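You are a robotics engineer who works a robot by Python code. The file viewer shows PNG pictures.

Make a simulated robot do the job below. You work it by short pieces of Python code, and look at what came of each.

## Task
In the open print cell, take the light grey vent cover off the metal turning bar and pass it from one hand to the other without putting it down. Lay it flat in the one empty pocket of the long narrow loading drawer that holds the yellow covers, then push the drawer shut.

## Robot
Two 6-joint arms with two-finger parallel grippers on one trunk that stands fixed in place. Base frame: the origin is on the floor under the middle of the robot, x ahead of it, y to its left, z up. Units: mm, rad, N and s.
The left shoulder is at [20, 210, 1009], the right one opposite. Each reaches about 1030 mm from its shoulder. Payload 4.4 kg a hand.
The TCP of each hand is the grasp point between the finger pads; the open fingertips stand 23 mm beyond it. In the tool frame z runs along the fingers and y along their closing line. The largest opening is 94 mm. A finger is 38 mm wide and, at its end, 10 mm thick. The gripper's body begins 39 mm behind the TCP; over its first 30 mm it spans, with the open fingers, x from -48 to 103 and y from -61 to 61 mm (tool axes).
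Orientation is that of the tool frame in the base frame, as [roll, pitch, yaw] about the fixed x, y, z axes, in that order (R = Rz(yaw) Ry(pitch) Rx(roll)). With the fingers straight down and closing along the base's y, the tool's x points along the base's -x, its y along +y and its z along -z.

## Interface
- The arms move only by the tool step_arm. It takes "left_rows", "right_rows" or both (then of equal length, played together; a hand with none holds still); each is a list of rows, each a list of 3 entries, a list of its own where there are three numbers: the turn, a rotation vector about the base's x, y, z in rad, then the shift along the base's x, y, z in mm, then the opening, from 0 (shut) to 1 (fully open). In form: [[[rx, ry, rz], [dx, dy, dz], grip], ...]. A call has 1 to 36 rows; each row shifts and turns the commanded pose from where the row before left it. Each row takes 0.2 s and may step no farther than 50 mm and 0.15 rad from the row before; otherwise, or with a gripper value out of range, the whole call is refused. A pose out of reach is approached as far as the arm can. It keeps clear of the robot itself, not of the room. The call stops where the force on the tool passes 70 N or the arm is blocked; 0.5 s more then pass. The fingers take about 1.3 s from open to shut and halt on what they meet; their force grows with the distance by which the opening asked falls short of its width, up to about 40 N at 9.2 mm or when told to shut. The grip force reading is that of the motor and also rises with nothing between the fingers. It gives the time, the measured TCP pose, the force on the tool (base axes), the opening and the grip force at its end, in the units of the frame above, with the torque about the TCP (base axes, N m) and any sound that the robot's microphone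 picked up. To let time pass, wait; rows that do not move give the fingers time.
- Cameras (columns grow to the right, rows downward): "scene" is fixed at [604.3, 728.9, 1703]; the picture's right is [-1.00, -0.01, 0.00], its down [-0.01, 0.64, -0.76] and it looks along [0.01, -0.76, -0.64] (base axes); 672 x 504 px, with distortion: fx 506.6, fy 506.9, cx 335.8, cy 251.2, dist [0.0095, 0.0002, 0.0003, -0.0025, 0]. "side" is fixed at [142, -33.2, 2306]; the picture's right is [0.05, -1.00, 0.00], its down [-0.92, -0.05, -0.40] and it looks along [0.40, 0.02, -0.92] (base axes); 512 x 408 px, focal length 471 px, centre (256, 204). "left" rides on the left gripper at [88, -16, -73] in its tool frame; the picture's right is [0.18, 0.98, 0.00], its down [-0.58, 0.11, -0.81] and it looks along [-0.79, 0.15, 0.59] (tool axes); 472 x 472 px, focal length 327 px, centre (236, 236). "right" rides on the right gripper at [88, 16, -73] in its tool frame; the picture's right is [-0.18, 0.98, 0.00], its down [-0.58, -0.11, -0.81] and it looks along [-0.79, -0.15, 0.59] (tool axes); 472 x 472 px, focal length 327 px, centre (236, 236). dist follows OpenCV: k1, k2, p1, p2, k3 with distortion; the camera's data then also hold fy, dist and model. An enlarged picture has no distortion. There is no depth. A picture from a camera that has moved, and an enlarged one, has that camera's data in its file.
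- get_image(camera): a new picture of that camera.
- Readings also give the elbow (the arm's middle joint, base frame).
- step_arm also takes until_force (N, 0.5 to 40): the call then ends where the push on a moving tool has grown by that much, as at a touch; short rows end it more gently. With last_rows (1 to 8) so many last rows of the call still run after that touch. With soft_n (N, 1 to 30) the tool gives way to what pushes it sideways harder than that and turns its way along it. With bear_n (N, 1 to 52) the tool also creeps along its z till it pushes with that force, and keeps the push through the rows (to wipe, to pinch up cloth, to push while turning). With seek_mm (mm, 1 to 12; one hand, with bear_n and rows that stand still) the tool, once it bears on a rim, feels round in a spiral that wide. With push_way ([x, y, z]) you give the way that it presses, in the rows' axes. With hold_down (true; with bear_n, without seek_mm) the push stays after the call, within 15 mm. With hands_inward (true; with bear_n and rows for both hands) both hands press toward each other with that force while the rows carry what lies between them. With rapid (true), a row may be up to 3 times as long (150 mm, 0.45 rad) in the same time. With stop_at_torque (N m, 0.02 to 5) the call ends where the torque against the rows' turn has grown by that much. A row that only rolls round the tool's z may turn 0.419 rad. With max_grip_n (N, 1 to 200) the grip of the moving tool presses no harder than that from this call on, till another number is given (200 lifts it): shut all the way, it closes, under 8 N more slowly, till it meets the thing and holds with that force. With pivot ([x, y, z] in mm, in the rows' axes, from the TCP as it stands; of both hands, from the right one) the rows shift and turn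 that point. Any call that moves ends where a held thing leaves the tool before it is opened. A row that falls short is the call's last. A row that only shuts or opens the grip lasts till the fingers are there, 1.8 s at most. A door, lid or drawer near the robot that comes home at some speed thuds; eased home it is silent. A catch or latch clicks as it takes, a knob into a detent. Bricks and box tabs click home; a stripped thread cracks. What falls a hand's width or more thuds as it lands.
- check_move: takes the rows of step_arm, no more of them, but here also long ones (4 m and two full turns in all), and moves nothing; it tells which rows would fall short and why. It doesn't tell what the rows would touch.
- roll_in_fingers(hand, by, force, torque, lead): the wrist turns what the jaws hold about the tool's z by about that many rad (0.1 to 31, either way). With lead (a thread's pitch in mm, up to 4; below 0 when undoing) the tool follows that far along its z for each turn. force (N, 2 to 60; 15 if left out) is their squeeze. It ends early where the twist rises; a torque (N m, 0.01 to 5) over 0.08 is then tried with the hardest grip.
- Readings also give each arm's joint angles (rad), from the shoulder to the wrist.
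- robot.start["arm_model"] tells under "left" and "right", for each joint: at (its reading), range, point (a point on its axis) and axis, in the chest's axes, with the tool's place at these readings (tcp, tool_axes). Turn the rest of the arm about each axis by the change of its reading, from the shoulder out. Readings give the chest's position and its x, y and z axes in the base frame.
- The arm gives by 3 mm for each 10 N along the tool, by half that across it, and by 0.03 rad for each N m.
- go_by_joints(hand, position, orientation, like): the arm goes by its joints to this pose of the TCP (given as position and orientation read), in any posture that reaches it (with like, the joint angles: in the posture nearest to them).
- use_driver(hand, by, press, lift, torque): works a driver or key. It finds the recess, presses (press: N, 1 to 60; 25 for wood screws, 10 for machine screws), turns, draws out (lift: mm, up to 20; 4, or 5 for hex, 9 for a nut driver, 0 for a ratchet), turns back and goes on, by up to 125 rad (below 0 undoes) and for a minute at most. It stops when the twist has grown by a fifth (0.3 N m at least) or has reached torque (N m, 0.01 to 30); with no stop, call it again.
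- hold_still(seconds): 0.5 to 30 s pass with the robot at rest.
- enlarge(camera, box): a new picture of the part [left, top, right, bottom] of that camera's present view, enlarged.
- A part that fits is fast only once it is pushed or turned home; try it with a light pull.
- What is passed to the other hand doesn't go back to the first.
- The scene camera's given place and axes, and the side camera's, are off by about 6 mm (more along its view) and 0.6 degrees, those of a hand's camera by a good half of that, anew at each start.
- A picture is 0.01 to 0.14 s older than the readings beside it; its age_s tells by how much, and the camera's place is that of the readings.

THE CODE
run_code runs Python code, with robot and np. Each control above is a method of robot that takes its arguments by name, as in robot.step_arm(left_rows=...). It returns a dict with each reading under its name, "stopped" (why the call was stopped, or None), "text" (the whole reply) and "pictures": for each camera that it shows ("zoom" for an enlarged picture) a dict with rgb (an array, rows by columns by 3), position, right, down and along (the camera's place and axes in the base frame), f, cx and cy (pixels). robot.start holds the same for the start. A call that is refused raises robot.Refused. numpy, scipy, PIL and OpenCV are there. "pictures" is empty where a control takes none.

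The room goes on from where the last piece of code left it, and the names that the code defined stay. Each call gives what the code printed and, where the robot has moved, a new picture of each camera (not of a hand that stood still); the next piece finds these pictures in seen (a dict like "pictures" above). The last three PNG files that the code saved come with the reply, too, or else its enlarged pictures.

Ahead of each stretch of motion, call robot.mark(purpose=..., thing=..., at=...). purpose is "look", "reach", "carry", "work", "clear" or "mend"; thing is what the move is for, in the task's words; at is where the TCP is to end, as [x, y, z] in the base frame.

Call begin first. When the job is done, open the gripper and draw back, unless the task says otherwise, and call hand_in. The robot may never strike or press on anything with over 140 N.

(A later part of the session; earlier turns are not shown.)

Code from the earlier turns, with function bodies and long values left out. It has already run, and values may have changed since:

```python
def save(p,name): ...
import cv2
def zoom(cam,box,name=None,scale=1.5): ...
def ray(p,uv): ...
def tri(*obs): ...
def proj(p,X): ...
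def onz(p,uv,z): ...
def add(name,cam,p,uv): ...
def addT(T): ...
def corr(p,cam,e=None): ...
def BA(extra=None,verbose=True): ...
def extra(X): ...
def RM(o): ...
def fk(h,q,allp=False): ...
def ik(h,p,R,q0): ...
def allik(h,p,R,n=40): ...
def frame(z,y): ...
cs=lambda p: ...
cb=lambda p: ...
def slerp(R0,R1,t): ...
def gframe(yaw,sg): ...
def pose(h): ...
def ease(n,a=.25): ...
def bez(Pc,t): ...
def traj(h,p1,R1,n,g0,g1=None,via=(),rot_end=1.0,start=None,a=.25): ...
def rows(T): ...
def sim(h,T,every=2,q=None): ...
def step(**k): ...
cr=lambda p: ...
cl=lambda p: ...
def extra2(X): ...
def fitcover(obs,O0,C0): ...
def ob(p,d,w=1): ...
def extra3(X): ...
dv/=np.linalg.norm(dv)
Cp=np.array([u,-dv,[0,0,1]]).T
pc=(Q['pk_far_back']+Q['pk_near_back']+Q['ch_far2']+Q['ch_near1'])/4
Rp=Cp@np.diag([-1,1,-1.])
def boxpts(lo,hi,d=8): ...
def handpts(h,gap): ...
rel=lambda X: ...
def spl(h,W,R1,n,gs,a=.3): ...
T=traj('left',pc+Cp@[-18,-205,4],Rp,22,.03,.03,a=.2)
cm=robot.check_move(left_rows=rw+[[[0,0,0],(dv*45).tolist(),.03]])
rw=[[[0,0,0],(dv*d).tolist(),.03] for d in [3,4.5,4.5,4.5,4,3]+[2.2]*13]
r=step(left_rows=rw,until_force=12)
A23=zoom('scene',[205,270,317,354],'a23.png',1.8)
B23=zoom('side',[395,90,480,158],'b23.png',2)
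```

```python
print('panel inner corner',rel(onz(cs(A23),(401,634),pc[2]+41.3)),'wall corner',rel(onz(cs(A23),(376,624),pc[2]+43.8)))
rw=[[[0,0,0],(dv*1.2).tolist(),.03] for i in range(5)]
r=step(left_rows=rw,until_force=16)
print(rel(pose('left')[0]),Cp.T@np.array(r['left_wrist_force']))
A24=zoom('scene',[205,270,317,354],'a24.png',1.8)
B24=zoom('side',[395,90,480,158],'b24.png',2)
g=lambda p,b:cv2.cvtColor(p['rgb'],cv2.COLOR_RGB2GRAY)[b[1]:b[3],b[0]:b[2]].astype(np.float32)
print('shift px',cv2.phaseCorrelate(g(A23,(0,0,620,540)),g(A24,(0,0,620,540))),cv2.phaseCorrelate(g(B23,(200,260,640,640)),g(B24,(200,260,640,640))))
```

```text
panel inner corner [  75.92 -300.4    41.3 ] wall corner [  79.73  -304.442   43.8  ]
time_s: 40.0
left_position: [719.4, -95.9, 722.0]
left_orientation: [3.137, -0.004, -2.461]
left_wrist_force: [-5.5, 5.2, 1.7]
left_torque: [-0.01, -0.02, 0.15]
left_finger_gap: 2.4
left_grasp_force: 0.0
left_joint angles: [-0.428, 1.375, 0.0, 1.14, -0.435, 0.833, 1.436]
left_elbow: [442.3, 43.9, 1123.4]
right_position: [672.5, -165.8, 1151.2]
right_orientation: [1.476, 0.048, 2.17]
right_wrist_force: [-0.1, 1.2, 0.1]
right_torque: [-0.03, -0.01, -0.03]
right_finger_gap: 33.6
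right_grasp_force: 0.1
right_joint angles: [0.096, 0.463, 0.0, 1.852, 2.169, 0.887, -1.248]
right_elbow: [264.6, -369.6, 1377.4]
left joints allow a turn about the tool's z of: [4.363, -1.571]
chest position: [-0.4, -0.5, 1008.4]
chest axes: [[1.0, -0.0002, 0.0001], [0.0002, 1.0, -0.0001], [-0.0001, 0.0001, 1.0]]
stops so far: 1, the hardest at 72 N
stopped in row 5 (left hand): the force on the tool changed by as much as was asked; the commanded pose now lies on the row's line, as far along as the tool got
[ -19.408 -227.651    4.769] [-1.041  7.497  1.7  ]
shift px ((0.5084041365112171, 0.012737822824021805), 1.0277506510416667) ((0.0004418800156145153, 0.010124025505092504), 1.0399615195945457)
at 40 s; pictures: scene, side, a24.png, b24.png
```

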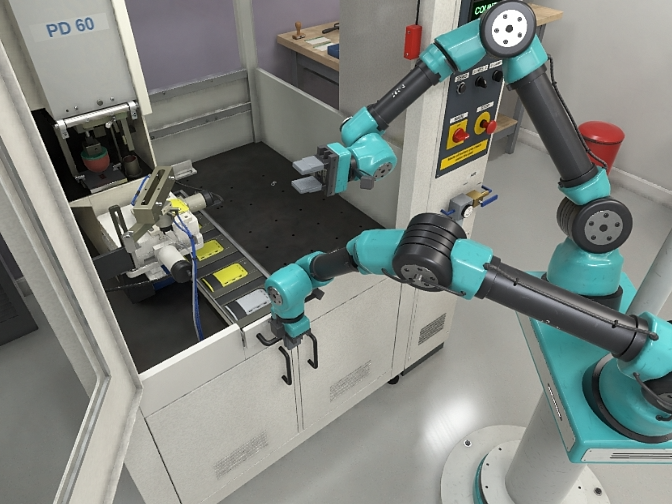

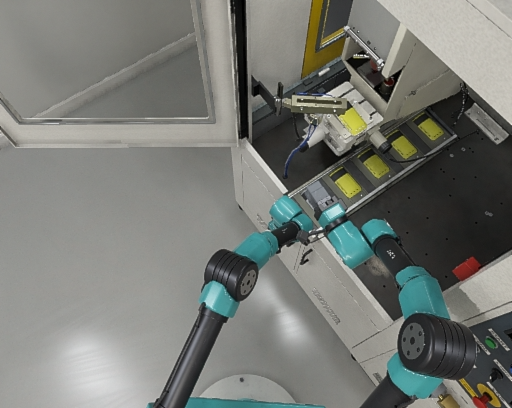

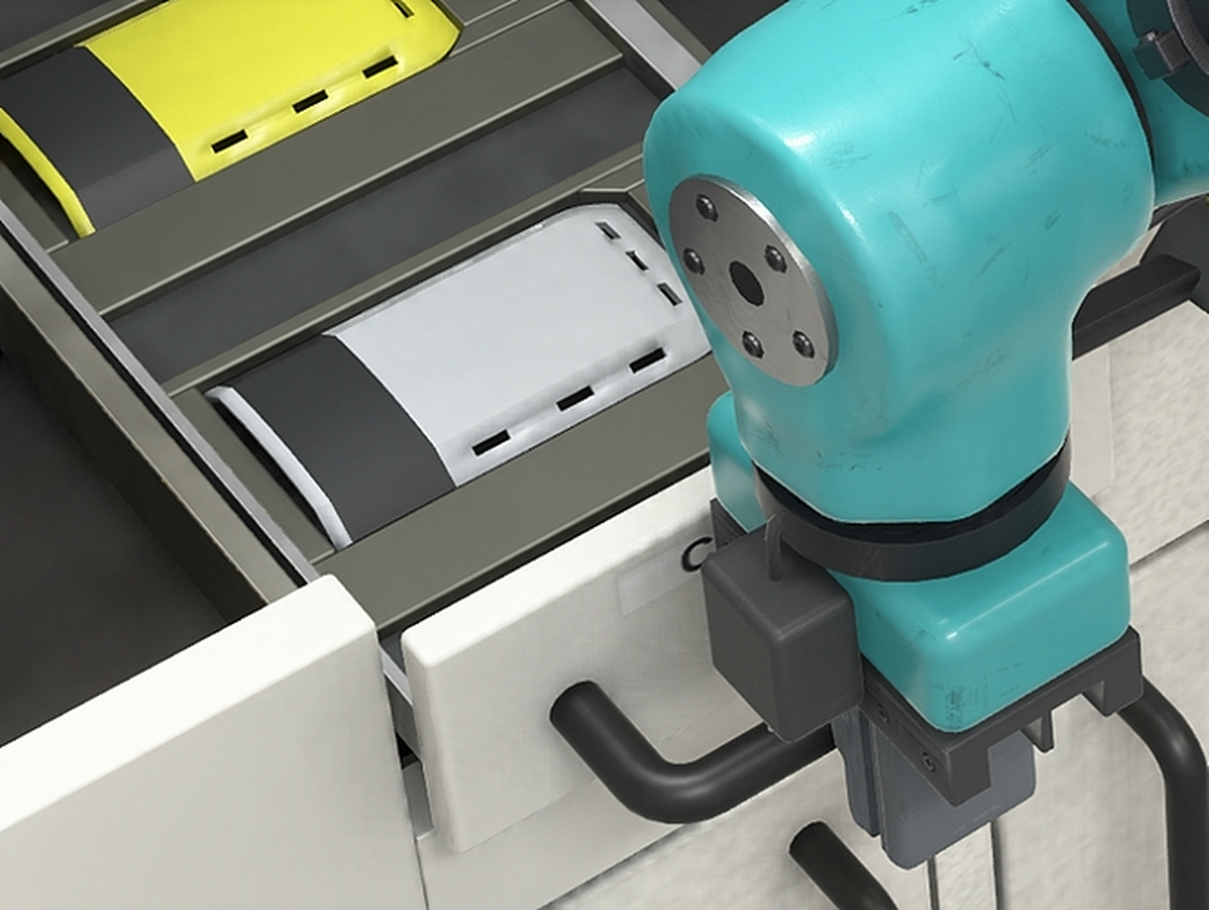

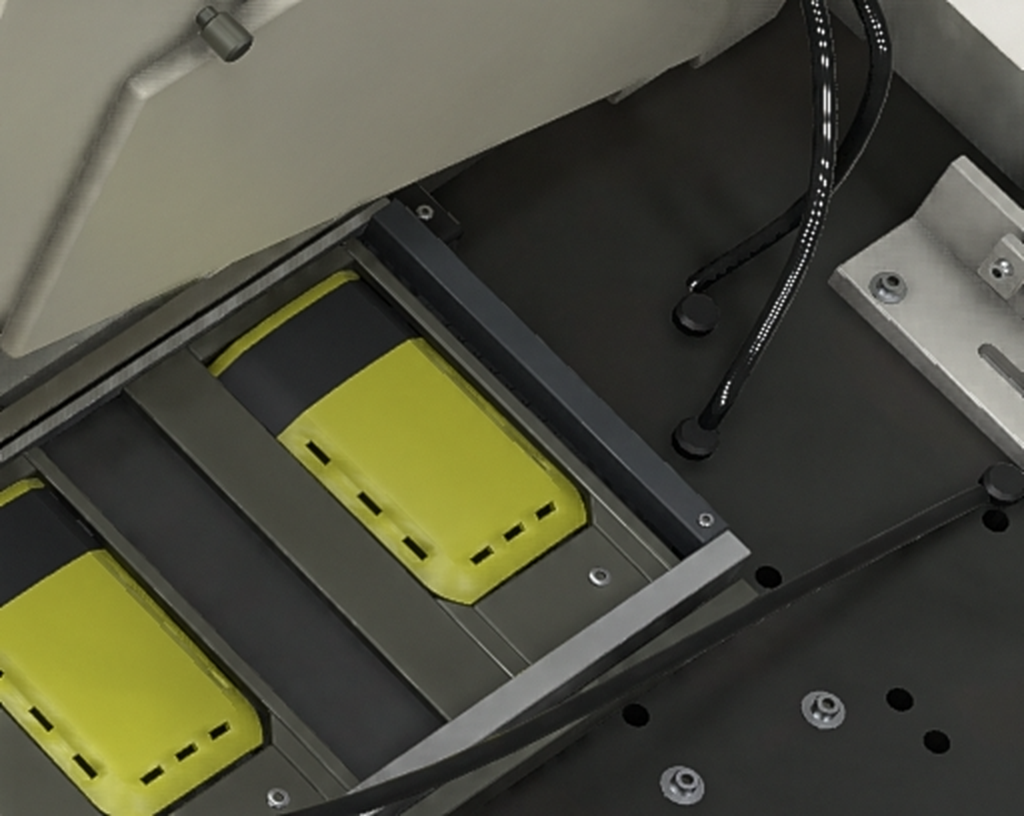

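```python
p,R=pose('left');tg=p-dv*150+[0,0,120]
robot.mark(purpose='clear',thing='loading drawer',at=tg.tolist())
T=traj('left',tg,Rp,10,.03,.03,via=[p-dv*90+[0,0,10]],a=.35)
gs=[.03,.03,.03,.03,.3,.6,.9,1,1,1,1]
T=[(a,b,g_) for (a,b,_),g_ in zip(T,gs)]
r=step(left_rows=rows(T))
A25=zoom('scene',[205,270,317,354],'a25.png',1.8)
B25=zoom('side',[395,90,480,158],'b25.png',2)
print('shift px',cv2.phaseCorrelate(g(B24,(200,260,640,640)),g(B25,(200,260,640,640))))
B26=zoom('side',[260,70,490,255],'b26.png',2)
```

```text
max step 28.2 0.001 10
time_s: 42.4
left_position: [626.7, 20.2, 842.8]
left_orientation: [-3.137, 0.003, -2.473]
left_wrist_force: [-0.2, -0.8, 0.2]
left_torque: [0.02, 0.0, -0.01]
left_finger_gap: 94.1
left_grasp_force: 0.1
left_joint angles: [-0.384, 0.932, 0.0, 1.763, -0.552, 0.651, 1.527]
left_elbow: [389.6, 152.4, 1293.2]
right_position: [672.5, -166.1, 1151.1]
right_orientation: [1.476, 0.048, 2.17]
right_wrist_force: [0.2, 0.5, -0.1]
right_torque: [-0.05, 0.03, 0.0]
right_finger_gap: 33.6
right_grasp_force: 0.0
right_joint angles: [0.096, 0.461, 0.0, 1.852, 2.168, 0.887, -1.248]
right_elbow: [264.6, -369.6, 1377.4]
left joints allow a turn about the tool's z of: [4.538, -1.396]
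chest position: [-0.3, -0.6, 1008.4]
chest axes: [[1.0, 0.0, 0.0], [0.0, 1.0, 0.0], [0.0, 0.0, 1.0]]
stops so far: 1, the hardest at 72 N
shift px ((0.007261749482609048, -0.00517009440017091), 1.039179274947555)
at 42 s; pictures: scene, left, side, a25.png, b25.png, b26.png
```

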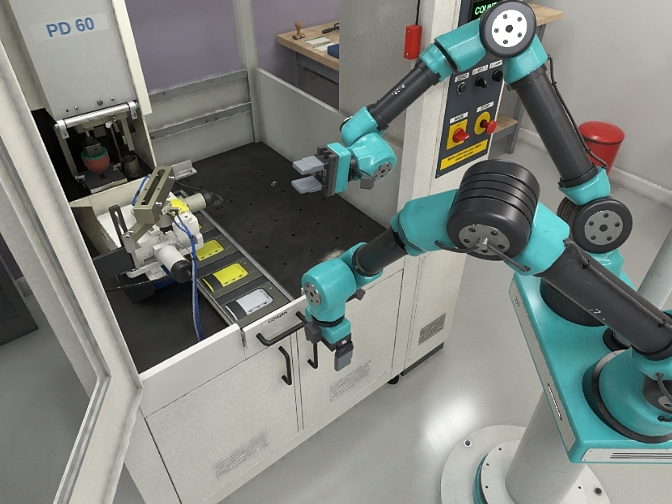

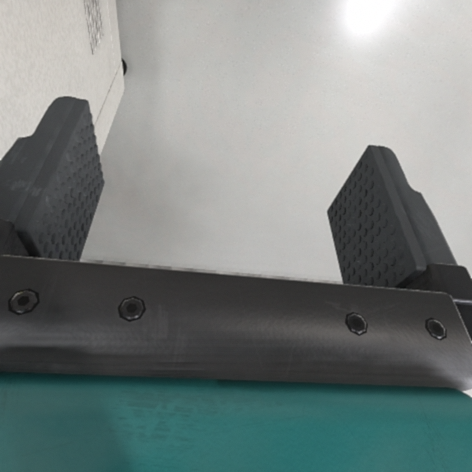

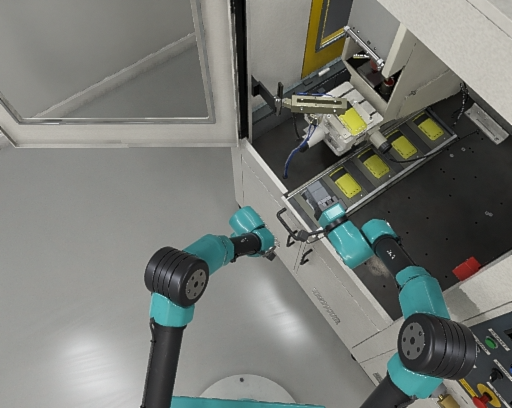

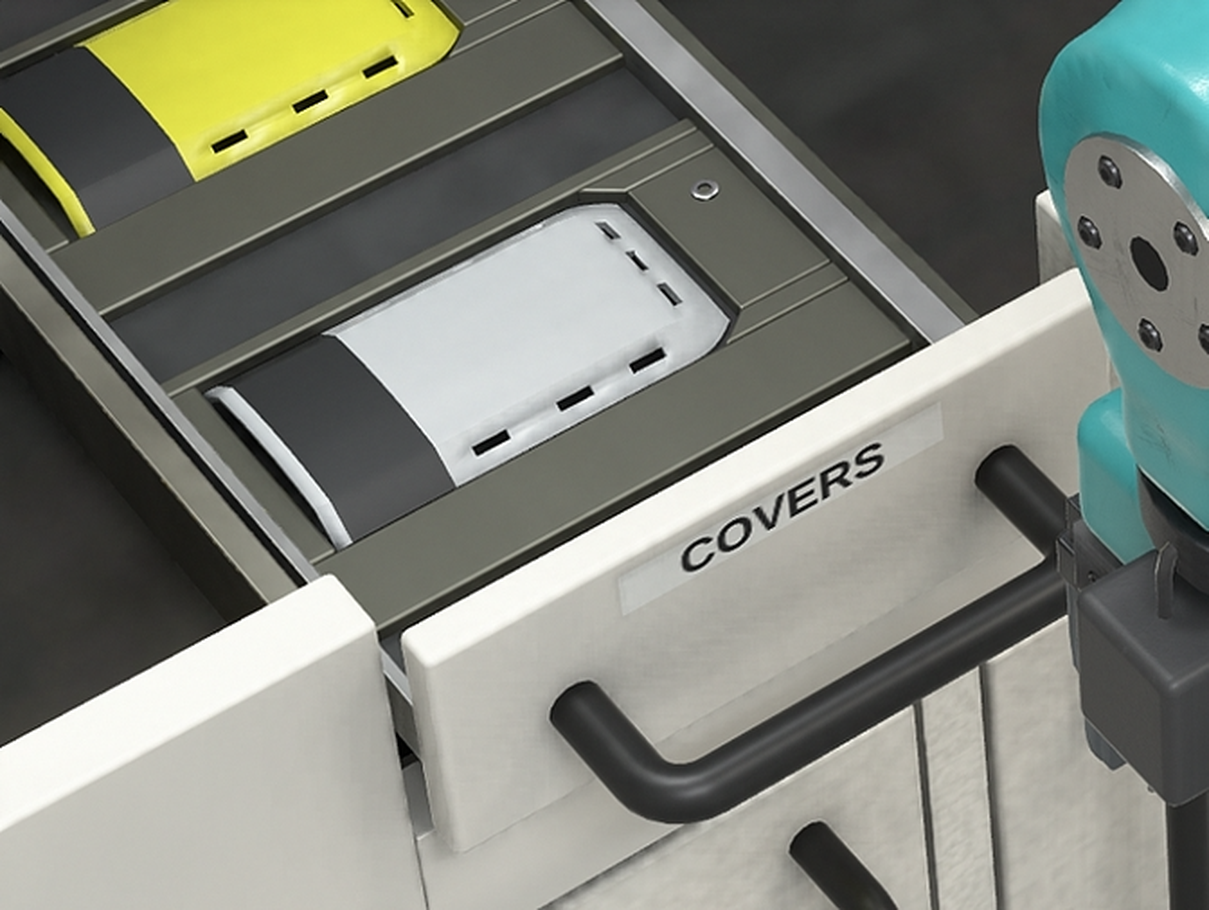

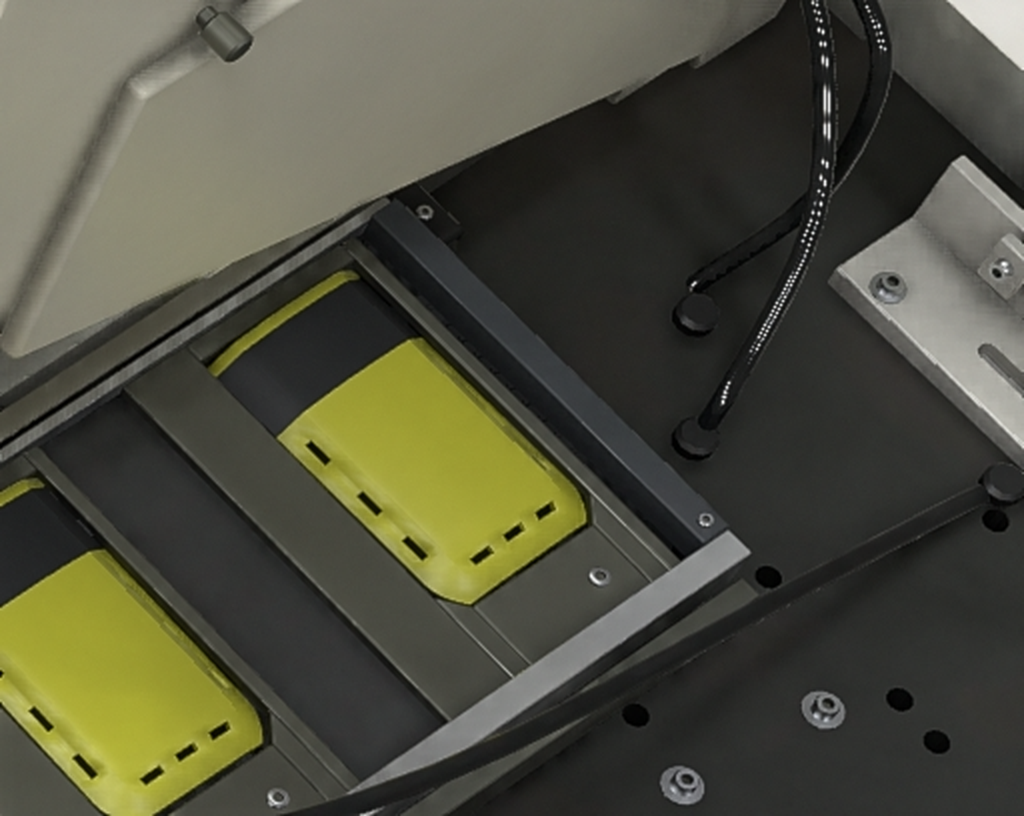

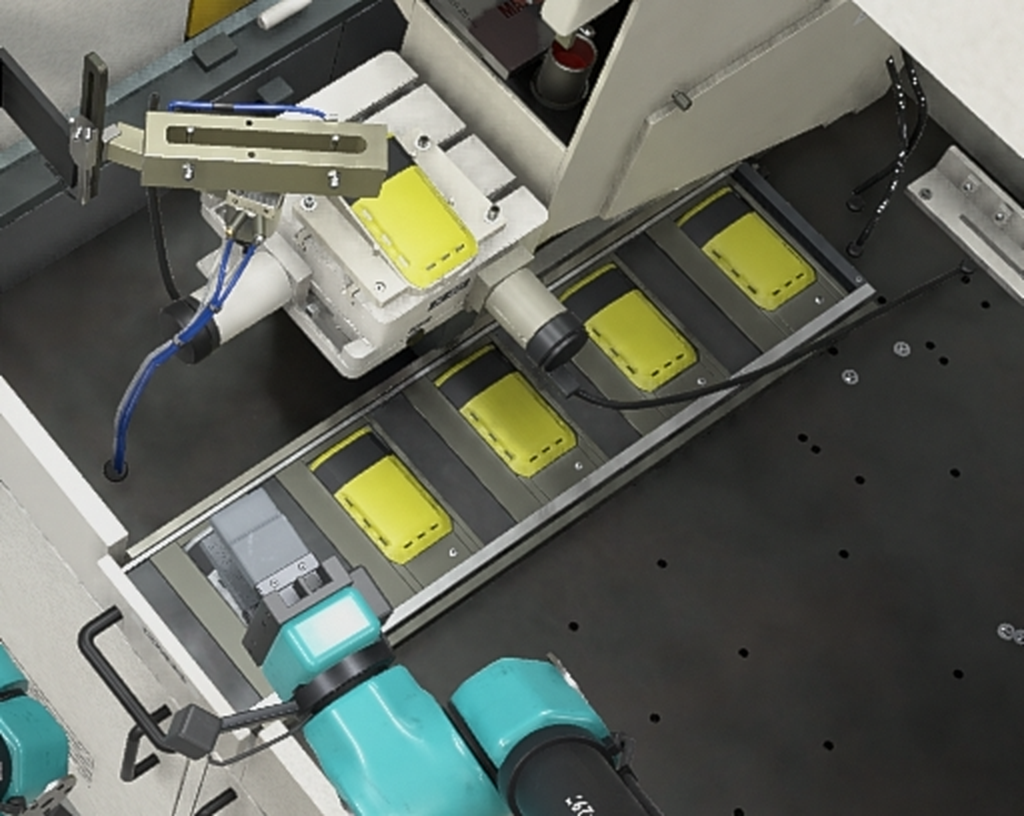

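Request:
hand_in()

```text
Handed in.
```

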